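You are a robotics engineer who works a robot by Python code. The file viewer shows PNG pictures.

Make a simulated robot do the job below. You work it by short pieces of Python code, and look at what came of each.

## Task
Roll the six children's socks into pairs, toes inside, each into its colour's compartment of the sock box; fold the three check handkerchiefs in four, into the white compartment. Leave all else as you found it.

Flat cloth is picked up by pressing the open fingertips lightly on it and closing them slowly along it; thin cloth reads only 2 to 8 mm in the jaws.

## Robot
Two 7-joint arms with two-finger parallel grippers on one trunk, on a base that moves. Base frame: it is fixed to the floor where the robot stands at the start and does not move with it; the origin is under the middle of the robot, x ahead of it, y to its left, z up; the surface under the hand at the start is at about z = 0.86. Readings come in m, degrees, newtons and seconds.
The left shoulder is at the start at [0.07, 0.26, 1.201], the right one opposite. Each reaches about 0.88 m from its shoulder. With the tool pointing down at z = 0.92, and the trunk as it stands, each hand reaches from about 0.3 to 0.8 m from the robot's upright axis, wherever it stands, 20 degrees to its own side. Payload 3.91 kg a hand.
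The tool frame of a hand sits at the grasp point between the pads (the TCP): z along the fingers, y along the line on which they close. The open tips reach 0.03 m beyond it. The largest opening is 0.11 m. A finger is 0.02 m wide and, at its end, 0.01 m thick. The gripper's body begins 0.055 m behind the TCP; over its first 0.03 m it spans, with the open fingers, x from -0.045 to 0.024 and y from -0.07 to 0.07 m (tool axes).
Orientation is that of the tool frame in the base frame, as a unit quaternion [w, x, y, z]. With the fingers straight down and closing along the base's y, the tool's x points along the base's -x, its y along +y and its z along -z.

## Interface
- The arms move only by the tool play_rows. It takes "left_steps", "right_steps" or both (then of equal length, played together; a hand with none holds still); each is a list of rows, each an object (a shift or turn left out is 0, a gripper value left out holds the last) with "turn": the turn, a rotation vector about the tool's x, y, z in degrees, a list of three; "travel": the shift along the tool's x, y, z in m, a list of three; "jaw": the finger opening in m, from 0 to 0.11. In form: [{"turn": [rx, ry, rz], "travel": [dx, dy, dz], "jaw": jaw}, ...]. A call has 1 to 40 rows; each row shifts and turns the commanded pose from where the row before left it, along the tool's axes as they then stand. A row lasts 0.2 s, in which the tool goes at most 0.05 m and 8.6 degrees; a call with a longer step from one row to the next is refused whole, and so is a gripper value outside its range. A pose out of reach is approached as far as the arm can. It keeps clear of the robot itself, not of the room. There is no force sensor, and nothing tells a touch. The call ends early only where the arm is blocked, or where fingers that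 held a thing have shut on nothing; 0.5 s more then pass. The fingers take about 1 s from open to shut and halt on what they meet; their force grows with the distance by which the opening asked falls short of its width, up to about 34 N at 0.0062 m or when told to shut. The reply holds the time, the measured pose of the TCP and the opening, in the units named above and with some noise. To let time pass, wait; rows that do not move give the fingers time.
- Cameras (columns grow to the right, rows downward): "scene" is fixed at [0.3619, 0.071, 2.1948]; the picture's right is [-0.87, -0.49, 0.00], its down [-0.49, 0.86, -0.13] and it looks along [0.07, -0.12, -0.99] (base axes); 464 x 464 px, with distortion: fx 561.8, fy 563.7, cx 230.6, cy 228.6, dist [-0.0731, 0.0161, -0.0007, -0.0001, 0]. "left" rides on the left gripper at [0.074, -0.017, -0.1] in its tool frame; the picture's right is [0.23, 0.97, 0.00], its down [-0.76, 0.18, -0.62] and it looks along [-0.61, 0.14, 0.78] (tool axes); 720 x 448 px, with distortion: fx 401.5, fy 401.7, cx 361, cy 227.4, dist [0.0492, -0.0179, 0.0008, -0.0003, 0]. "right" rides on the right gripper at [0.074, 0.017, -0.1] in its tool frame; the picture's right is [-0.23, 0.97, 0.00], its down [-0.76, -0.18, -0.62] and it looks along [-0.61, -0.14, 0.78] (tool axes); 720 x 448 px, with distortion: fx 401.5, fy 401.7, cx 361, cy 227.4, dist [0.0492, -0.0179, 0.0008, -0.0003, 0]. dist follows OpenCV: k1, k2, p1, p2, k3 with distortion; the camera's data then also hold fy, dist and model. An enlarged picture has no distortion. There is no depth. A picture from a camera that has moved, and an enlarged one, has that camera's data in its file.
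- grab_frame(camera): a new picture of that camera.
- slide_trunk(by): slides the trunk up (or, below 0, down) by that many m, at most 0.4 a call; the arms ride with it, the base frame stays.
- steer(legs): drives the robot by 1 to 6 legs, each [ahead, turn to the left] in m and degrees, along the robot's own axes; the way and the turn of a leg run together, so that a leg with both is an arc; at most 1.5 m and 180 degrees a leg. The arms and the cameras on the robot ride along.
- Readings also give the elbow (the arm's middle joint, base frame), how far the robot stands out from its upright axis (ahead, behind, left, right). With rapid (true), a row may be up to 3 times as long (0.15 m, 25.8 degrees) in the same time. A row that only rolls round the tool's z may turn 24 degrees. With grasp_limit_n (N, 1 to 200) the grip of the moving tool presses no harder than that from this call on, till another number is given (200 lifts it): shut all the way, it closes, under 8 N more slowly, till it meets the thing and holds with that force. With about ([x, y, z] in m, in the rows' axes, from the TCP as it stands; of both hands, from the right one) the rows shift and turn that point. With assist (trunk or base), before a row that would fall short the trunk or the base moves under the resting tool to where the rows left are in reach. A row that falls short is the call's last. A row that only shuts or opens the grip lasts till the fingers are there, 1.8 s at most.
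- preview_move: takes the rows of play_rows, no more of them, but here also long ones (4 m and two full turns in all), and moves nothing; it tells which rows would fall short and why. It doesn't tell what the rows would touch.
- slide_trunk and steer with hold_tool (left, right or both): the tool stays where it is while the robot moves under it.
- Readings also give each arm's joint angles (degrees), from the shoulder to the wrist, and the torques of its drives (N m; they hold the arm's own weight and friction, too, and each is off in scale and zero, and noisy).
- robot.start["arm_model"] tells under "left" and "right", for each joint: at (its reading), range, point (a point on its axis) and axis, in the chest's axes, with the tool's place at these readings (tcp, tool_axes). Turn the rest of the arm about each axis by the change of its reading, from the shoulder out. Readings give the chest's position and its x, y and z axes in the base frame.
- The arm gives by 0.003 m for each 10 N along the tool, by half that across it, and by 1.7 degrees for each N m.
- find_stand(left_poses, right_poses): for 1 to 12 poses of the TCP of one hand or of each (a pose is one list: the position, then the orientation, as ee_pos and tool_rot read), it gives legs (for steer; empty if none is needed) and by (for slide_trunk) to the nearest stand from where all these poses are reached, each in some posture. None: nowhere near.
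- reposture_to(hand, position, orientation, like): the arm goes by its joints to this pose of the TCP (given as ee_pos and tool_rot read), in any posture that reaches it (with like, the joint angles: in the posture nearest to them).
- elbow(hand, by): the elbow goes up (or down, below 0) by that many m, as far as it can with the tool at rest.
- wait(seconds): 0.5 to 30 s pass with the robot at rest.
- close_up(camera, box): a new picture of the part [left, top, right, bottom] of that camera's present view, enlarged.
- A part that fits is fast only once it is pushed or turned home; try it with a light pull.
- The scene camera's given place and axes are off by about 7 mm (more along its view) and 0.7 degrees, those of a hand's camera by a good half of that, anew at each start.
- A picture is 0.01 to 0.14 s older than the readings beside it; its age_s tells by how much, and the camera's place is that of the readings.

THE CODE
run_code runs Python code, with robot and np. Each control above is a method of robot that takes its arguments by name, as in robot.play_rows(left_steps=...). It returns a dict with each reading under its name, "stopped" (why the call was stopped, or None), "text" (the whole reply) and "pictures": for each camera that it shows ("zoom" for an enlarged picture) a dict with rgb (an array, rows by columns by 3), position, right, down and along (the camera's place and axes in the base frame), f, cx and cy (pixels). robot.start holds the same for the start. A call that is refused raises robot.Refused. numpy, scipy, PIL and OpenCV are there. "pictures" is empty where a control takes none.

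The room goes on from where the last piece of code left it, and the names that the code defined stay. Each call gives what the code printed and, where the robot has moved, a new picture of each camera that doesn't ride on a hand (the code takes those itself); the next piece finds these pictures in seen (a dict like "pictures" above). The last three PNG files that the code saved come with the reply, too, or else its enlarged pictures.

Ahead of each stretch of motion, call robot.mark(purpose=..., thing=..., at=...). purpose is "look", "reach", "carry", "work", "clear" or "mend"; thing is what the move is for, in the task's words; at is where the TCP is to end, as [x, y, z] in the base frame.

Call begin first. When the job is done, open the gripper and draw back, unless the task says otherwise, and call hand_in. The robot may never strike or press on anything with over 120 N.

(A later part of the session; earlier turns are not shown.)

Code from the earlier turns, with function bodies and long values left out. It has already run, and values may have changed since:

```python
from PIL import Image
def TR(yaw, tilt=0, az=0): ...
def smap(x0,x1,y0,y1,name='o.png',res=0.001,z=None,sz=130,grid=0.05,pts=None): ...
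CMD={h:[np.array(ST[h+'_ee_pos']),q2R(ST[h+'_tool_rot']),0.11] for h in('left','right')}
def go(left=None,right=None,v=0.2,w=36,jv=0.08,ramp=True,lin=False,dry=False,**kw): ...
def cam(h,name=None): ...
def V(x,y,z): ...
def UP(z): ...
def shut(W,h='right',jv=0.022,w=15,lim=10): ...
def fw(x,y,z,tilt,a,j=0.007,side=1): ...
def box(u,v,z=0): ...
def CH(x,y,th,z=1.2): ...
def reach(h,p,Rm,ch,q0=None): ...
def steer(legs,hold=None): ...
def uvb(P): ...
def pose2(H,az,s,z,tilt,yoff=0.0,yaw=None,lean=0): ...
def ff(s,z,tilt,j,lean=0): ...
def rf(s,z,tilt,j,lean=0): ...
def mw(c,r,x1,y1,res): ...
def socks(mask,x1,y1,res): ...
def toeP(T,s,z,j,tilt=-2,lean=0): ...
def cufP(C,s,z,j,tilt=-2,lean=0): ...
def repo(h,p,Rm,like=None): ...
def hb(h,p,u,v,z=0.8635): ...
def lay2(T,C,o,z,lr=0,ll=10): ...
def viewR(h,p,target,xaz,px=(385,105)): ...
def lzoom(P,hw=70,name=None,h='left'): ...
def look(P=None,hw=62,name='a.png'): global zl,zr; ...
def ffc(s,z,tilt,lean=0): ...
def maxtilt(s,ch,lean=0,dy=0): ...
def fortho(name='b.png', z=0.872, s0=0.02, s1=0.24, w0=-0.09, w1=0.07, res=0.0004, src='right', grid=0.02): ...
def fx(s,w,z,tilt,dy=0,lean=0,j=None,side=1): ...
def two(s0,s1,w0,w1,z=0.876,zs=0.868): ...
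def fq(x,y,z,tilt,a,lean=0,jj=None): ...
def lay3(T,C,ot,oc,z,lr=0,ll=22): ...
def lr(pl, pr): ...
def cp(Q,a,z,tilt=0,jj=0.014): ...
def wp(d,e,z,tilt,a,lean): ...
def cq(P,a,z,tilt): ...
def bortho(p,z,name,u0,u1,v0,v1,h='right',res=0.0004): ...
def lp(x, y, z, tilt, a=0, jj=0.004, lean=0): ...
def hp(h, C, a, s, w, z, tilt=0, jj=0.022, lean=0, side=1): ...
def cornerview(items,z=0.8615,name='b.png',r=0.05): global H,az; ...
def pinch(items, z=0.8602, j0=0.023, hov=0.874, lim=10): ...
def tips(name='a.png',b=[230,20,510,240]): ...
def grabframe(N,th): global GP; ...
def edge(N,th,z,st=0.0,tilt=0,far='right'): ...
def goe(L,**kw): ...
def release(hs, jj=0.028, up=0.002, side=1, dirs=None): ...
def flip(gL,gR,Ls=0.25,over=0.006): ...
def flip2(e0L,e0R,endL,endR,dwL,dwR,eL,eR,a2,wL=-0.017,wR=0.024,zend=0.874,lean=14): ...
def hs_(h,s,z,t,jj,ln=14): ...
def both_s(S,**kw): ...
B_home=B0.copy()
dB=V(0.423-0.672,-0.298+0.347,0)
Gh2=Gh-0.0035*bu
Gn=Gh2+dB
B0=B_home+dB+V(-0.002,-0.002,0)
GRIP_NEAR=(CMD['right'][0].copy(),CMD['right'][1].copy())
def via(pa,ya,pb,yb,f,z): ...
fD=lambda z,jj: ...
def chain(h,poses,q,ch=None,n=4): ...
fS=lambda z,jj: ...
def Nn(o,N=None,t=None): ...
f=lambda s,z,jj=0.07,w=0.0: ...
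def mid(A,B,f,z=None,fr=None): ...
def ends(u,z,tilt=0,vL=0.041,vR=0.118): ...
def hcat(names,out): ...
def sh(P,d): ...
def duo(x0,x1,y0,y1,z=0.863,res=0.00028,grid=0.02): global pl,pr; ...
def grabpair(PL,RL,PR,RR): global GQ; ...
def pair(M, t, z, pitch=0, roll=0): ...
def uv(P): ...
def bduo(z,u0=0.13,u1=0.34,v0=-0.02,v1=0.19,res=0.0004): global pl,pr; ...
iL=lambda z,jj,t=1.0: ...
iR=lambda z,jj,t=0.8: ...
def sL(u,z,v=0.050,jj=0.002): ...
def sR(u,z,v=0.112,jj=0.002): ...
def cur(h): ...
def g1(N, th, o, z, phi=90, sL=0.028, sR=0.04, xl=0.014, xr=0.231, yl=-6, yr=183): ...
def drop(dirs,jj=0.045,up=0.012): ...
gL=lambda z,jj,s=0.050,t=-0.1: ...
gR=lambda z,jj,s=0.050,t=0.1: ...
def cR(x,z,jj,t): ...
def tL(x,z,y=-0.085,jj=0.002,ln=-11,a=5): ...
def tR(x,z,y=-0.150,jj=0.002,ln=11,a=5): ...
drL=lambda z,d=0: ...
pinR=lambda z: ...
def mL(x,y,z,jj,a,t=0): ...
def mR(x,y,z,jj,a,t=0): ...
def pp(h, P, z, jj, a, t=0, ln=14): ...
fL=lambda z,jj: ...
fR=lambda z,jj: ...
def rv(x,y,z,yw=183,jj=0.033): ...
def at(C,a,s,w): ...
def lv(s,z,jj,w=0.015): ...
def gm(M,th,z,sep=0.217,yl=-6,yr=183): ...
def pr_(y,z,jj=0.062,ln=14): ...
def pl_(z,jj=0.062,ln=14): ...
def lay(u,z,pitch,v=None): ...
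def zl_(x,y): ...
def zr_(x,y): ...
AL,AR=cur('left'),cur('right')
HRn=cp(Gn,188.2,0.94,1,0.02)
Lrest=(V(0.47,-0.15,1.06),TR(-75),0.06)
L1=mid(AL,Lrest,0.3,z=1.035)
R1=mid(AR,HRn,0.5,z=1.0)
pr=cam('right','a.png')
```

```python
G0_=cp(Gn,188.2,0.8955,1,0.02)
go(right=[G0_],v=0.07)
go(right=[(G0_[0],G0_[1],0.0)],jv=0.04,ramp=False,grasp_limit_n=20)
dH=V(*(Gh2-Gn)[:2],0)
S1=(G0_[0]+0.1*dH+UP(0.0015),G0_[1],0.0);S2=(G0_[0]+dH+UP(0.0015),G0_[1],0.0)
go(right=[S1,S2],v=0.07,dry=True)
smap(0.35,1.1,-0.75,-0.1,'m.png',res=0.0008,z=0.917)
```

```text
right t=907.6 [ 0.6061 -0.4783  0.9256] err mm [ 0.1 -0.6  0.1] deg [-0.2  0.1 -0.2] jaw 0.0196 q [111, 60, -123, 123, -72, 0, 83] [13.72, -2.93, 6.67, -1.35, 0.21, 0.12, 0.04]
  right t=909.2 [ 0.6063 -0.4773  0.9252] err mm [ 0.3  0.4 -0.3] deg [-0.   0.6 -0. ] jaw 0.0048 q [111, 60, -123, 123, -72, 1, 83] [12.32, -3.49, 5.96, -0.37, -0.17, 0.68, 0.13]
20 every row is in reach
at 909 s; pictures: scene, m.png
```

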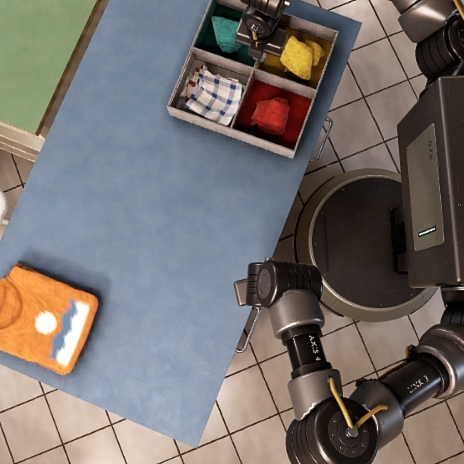

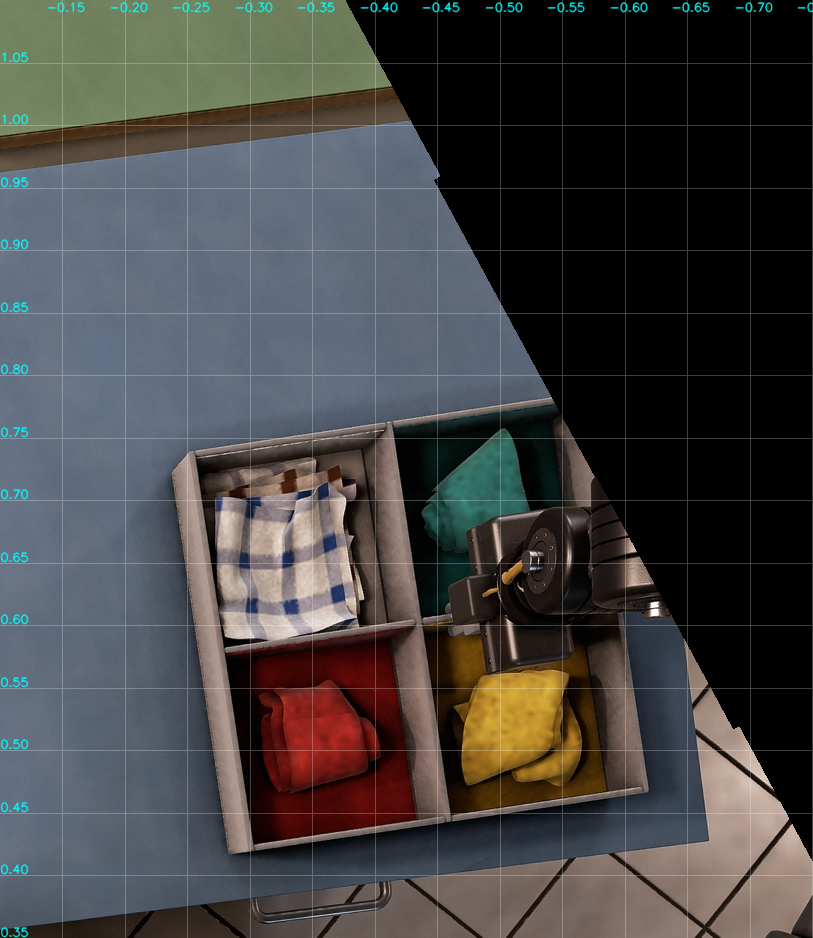

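```python
robot.mark(purpose='carry',thing='sock box: back to its place',at=[0.855,-0.527,0.926])
S2=(G0_[0]+dH+V(0.001,0.001,0.0005),G0_[1],0.0)
S1b=(G0_[0]+0.92*dH+UP(0.0015),G0_[1],0.0)
go(right=[S1,S1b,S2],v=0.08)
smap(0.55,1.1,-0.75,-0.2,'m.png',res=0.0007,z=0.917)
s0=robot.start['pictures']['scene']['rgb'];s1=cam('scene')['rgb']
Image.fromarray(np.hstack([s0[:200,60:300],s1[:200,60:300]])).resize((1440,600),Image.LANCZOS).save('a.png')
```

```text
right t=913.1 [ 0.8546 -0.526   0.9252] err mm [-1.4 -0.3 -0.8] deg [ 0.2  0.7 -0.1] jaw 0.0048 q [100, 39, -134, 44, -68, 32, 30] [22.35, -1.37, 3.12, -6.14, 0.63, -0.34, 0.09]
at 913 s; pictures: scene, m.png, a.png
```

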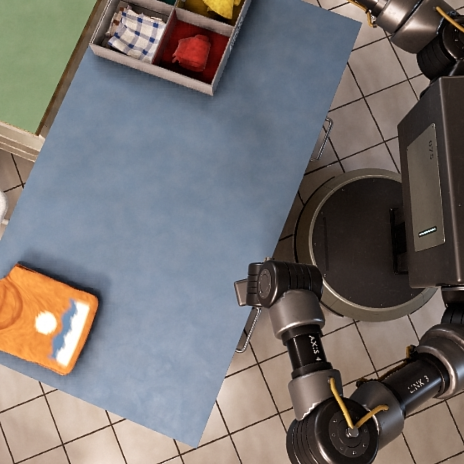

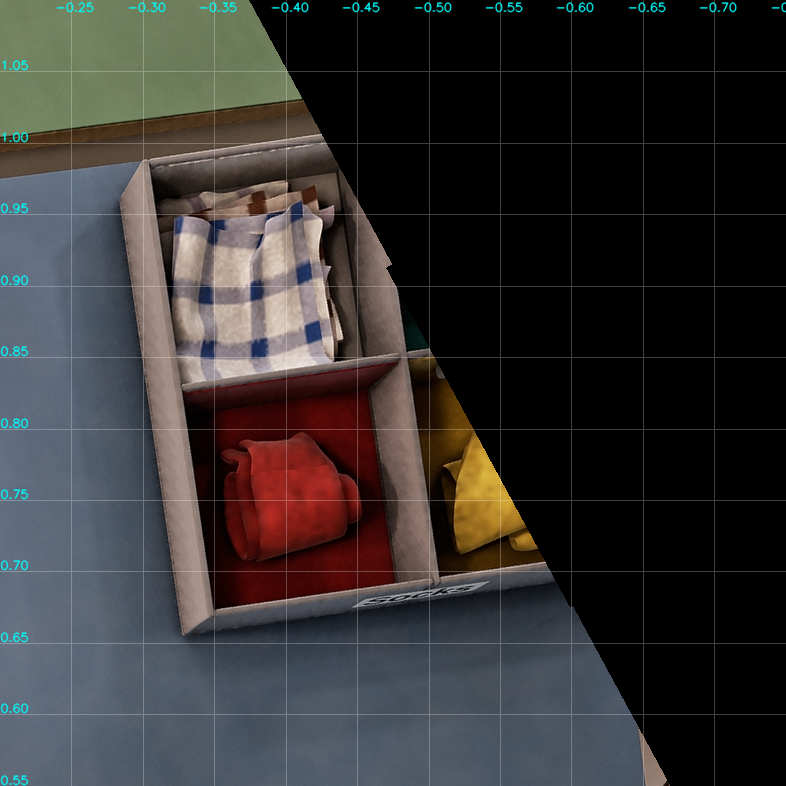

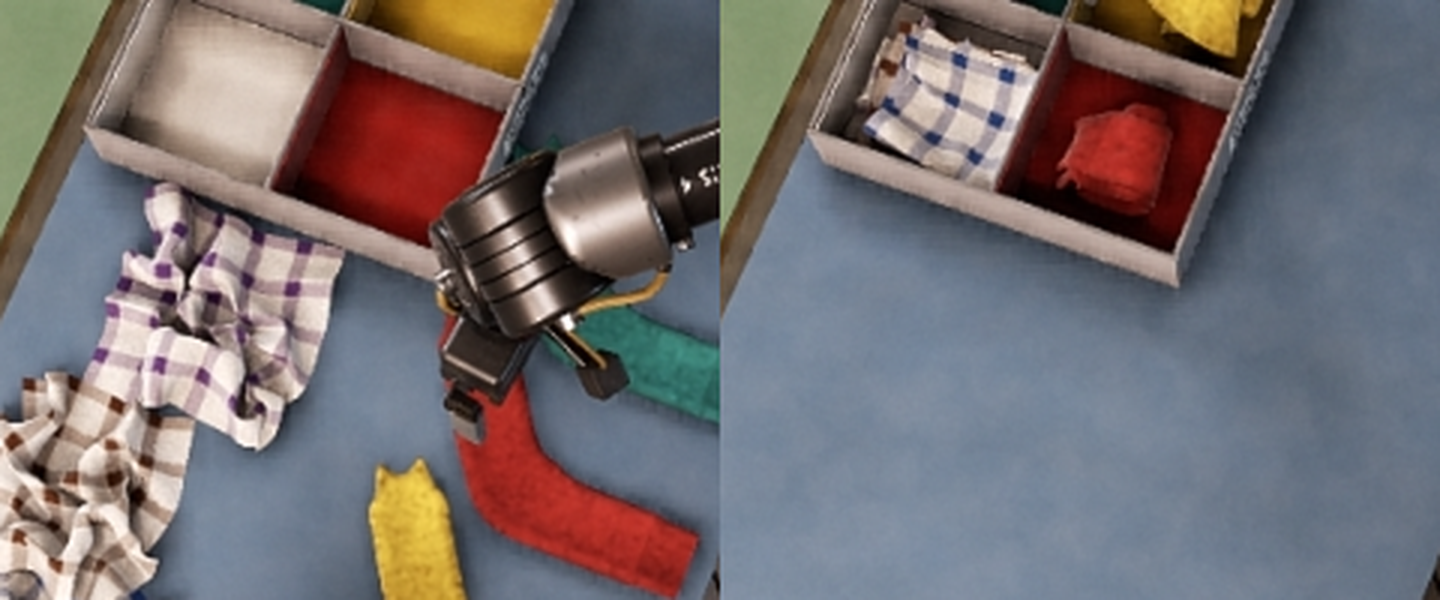

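```python
robot.mark(purpose='clear',thing='sock box',at=[0.58,-0.53,1.08])
A=cur('right');CMD['right'][2]=0.005
go(right=[(A[0],A[1],0.022)],jv=0.05,ramp=False,grasp_limit_n=200)
U1=(A[0]+UP(0.05),A[1],0.022);U2=(V(0.80,-0.527,1.07),A[1],0.06)
go(right=[U1,U2],v=0.14)
cam('right','a.png')
go(right=[(V(0.56,-0.53,1.08),A[1],0.08)],v=0.2)
s1=cam('scene')['rgb']
Image.fromarray(np.hstack([s0,s1])).resize((1392,696),Image.LANCZOS).save('b.png')
smap(0.62,1.05,-0.62,-0.25,'m.png',res=0.0005,z=0.89)
```

```text
right t=914.5 [ 0.856  -0.5258  0.9249] err mm [ 0.  -0.1 -1.1] deg [ 0.2  0.1 -0.1] jaw 0.0224 q [100, 40, -133, 45, -67, 31, 31] [20.41, -1.37, 3.96, -5.13, 0.1, 0.09, 0.17]
  right t=916.5 [ 0.8002 -0.5271  1.0689] err mm [ 0.2 -0.1 -1.1] deg [ 0.1 -0.1 -0.1] jaw 0.0602 q [124, 47, -134, 68, -81, 27, 37] [18.26, -7.65, 5.83, -4.18, 0.03, 0.19, 0.1]
  right t=918.6 [ 0.56   -0.531   1.0791] err mm [ 0.  -1.  -0.9] deg [ 0.1 -0.3 -0.1] jaw 0.0804 q [150, 65, -133, 136, -84, 24, 86] [8.08, -10.75, 6.5, -4.11, 0.08, 0.22, 0.15]
at 919 s; pictures: scene, a.png, b.png, m.png
```

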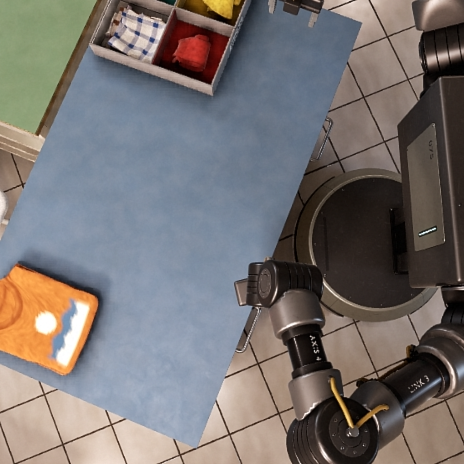

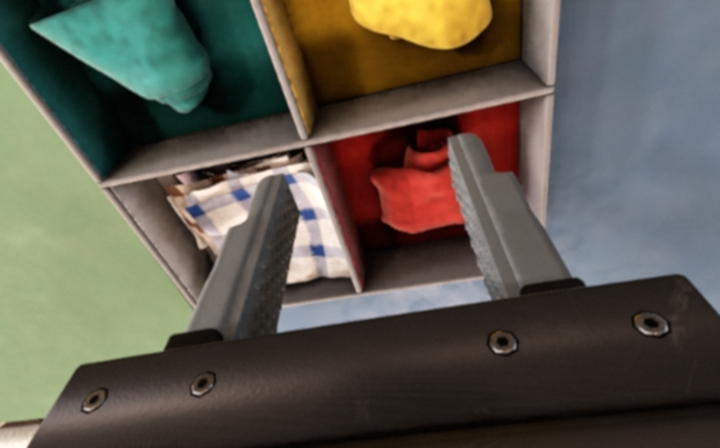

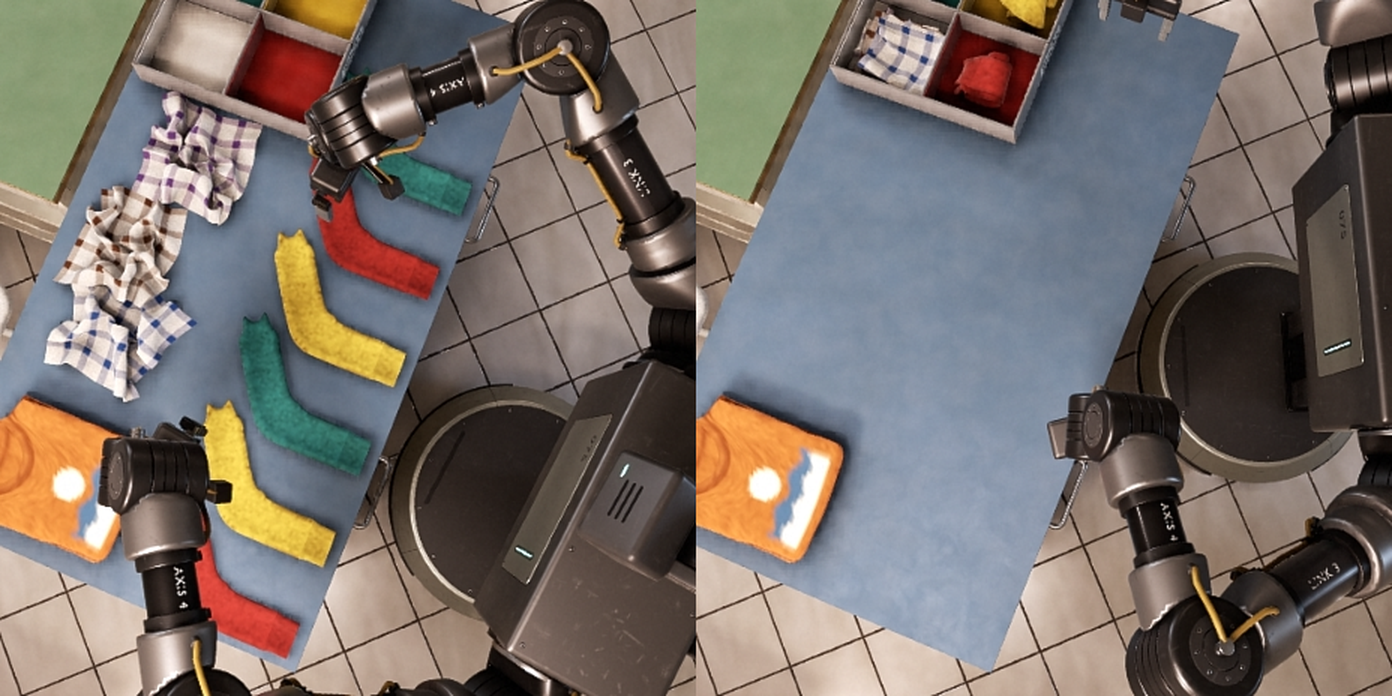

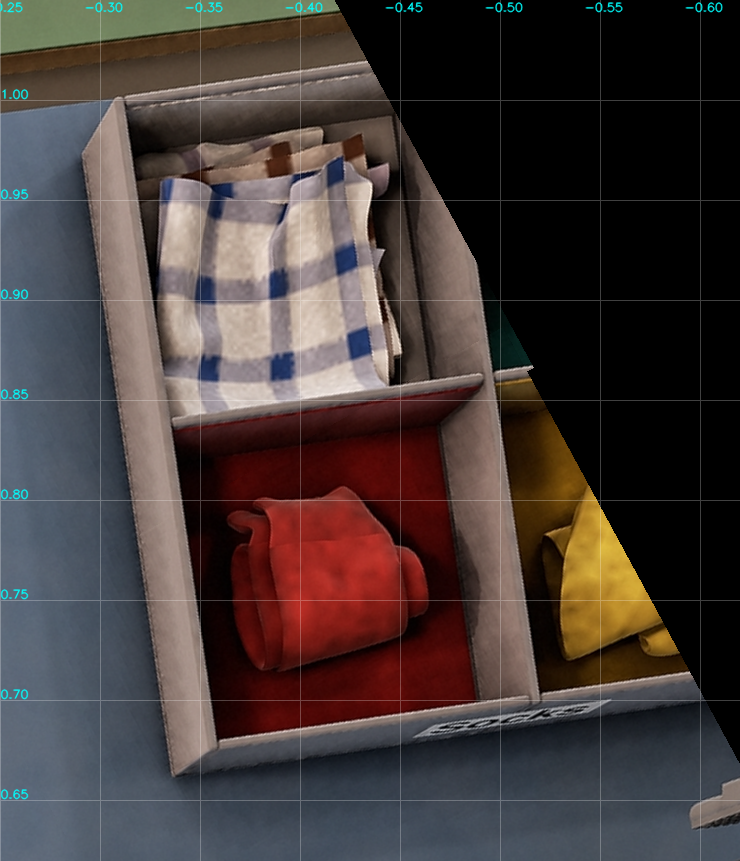

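Request:
hand_in()

```text
Handed in.
```

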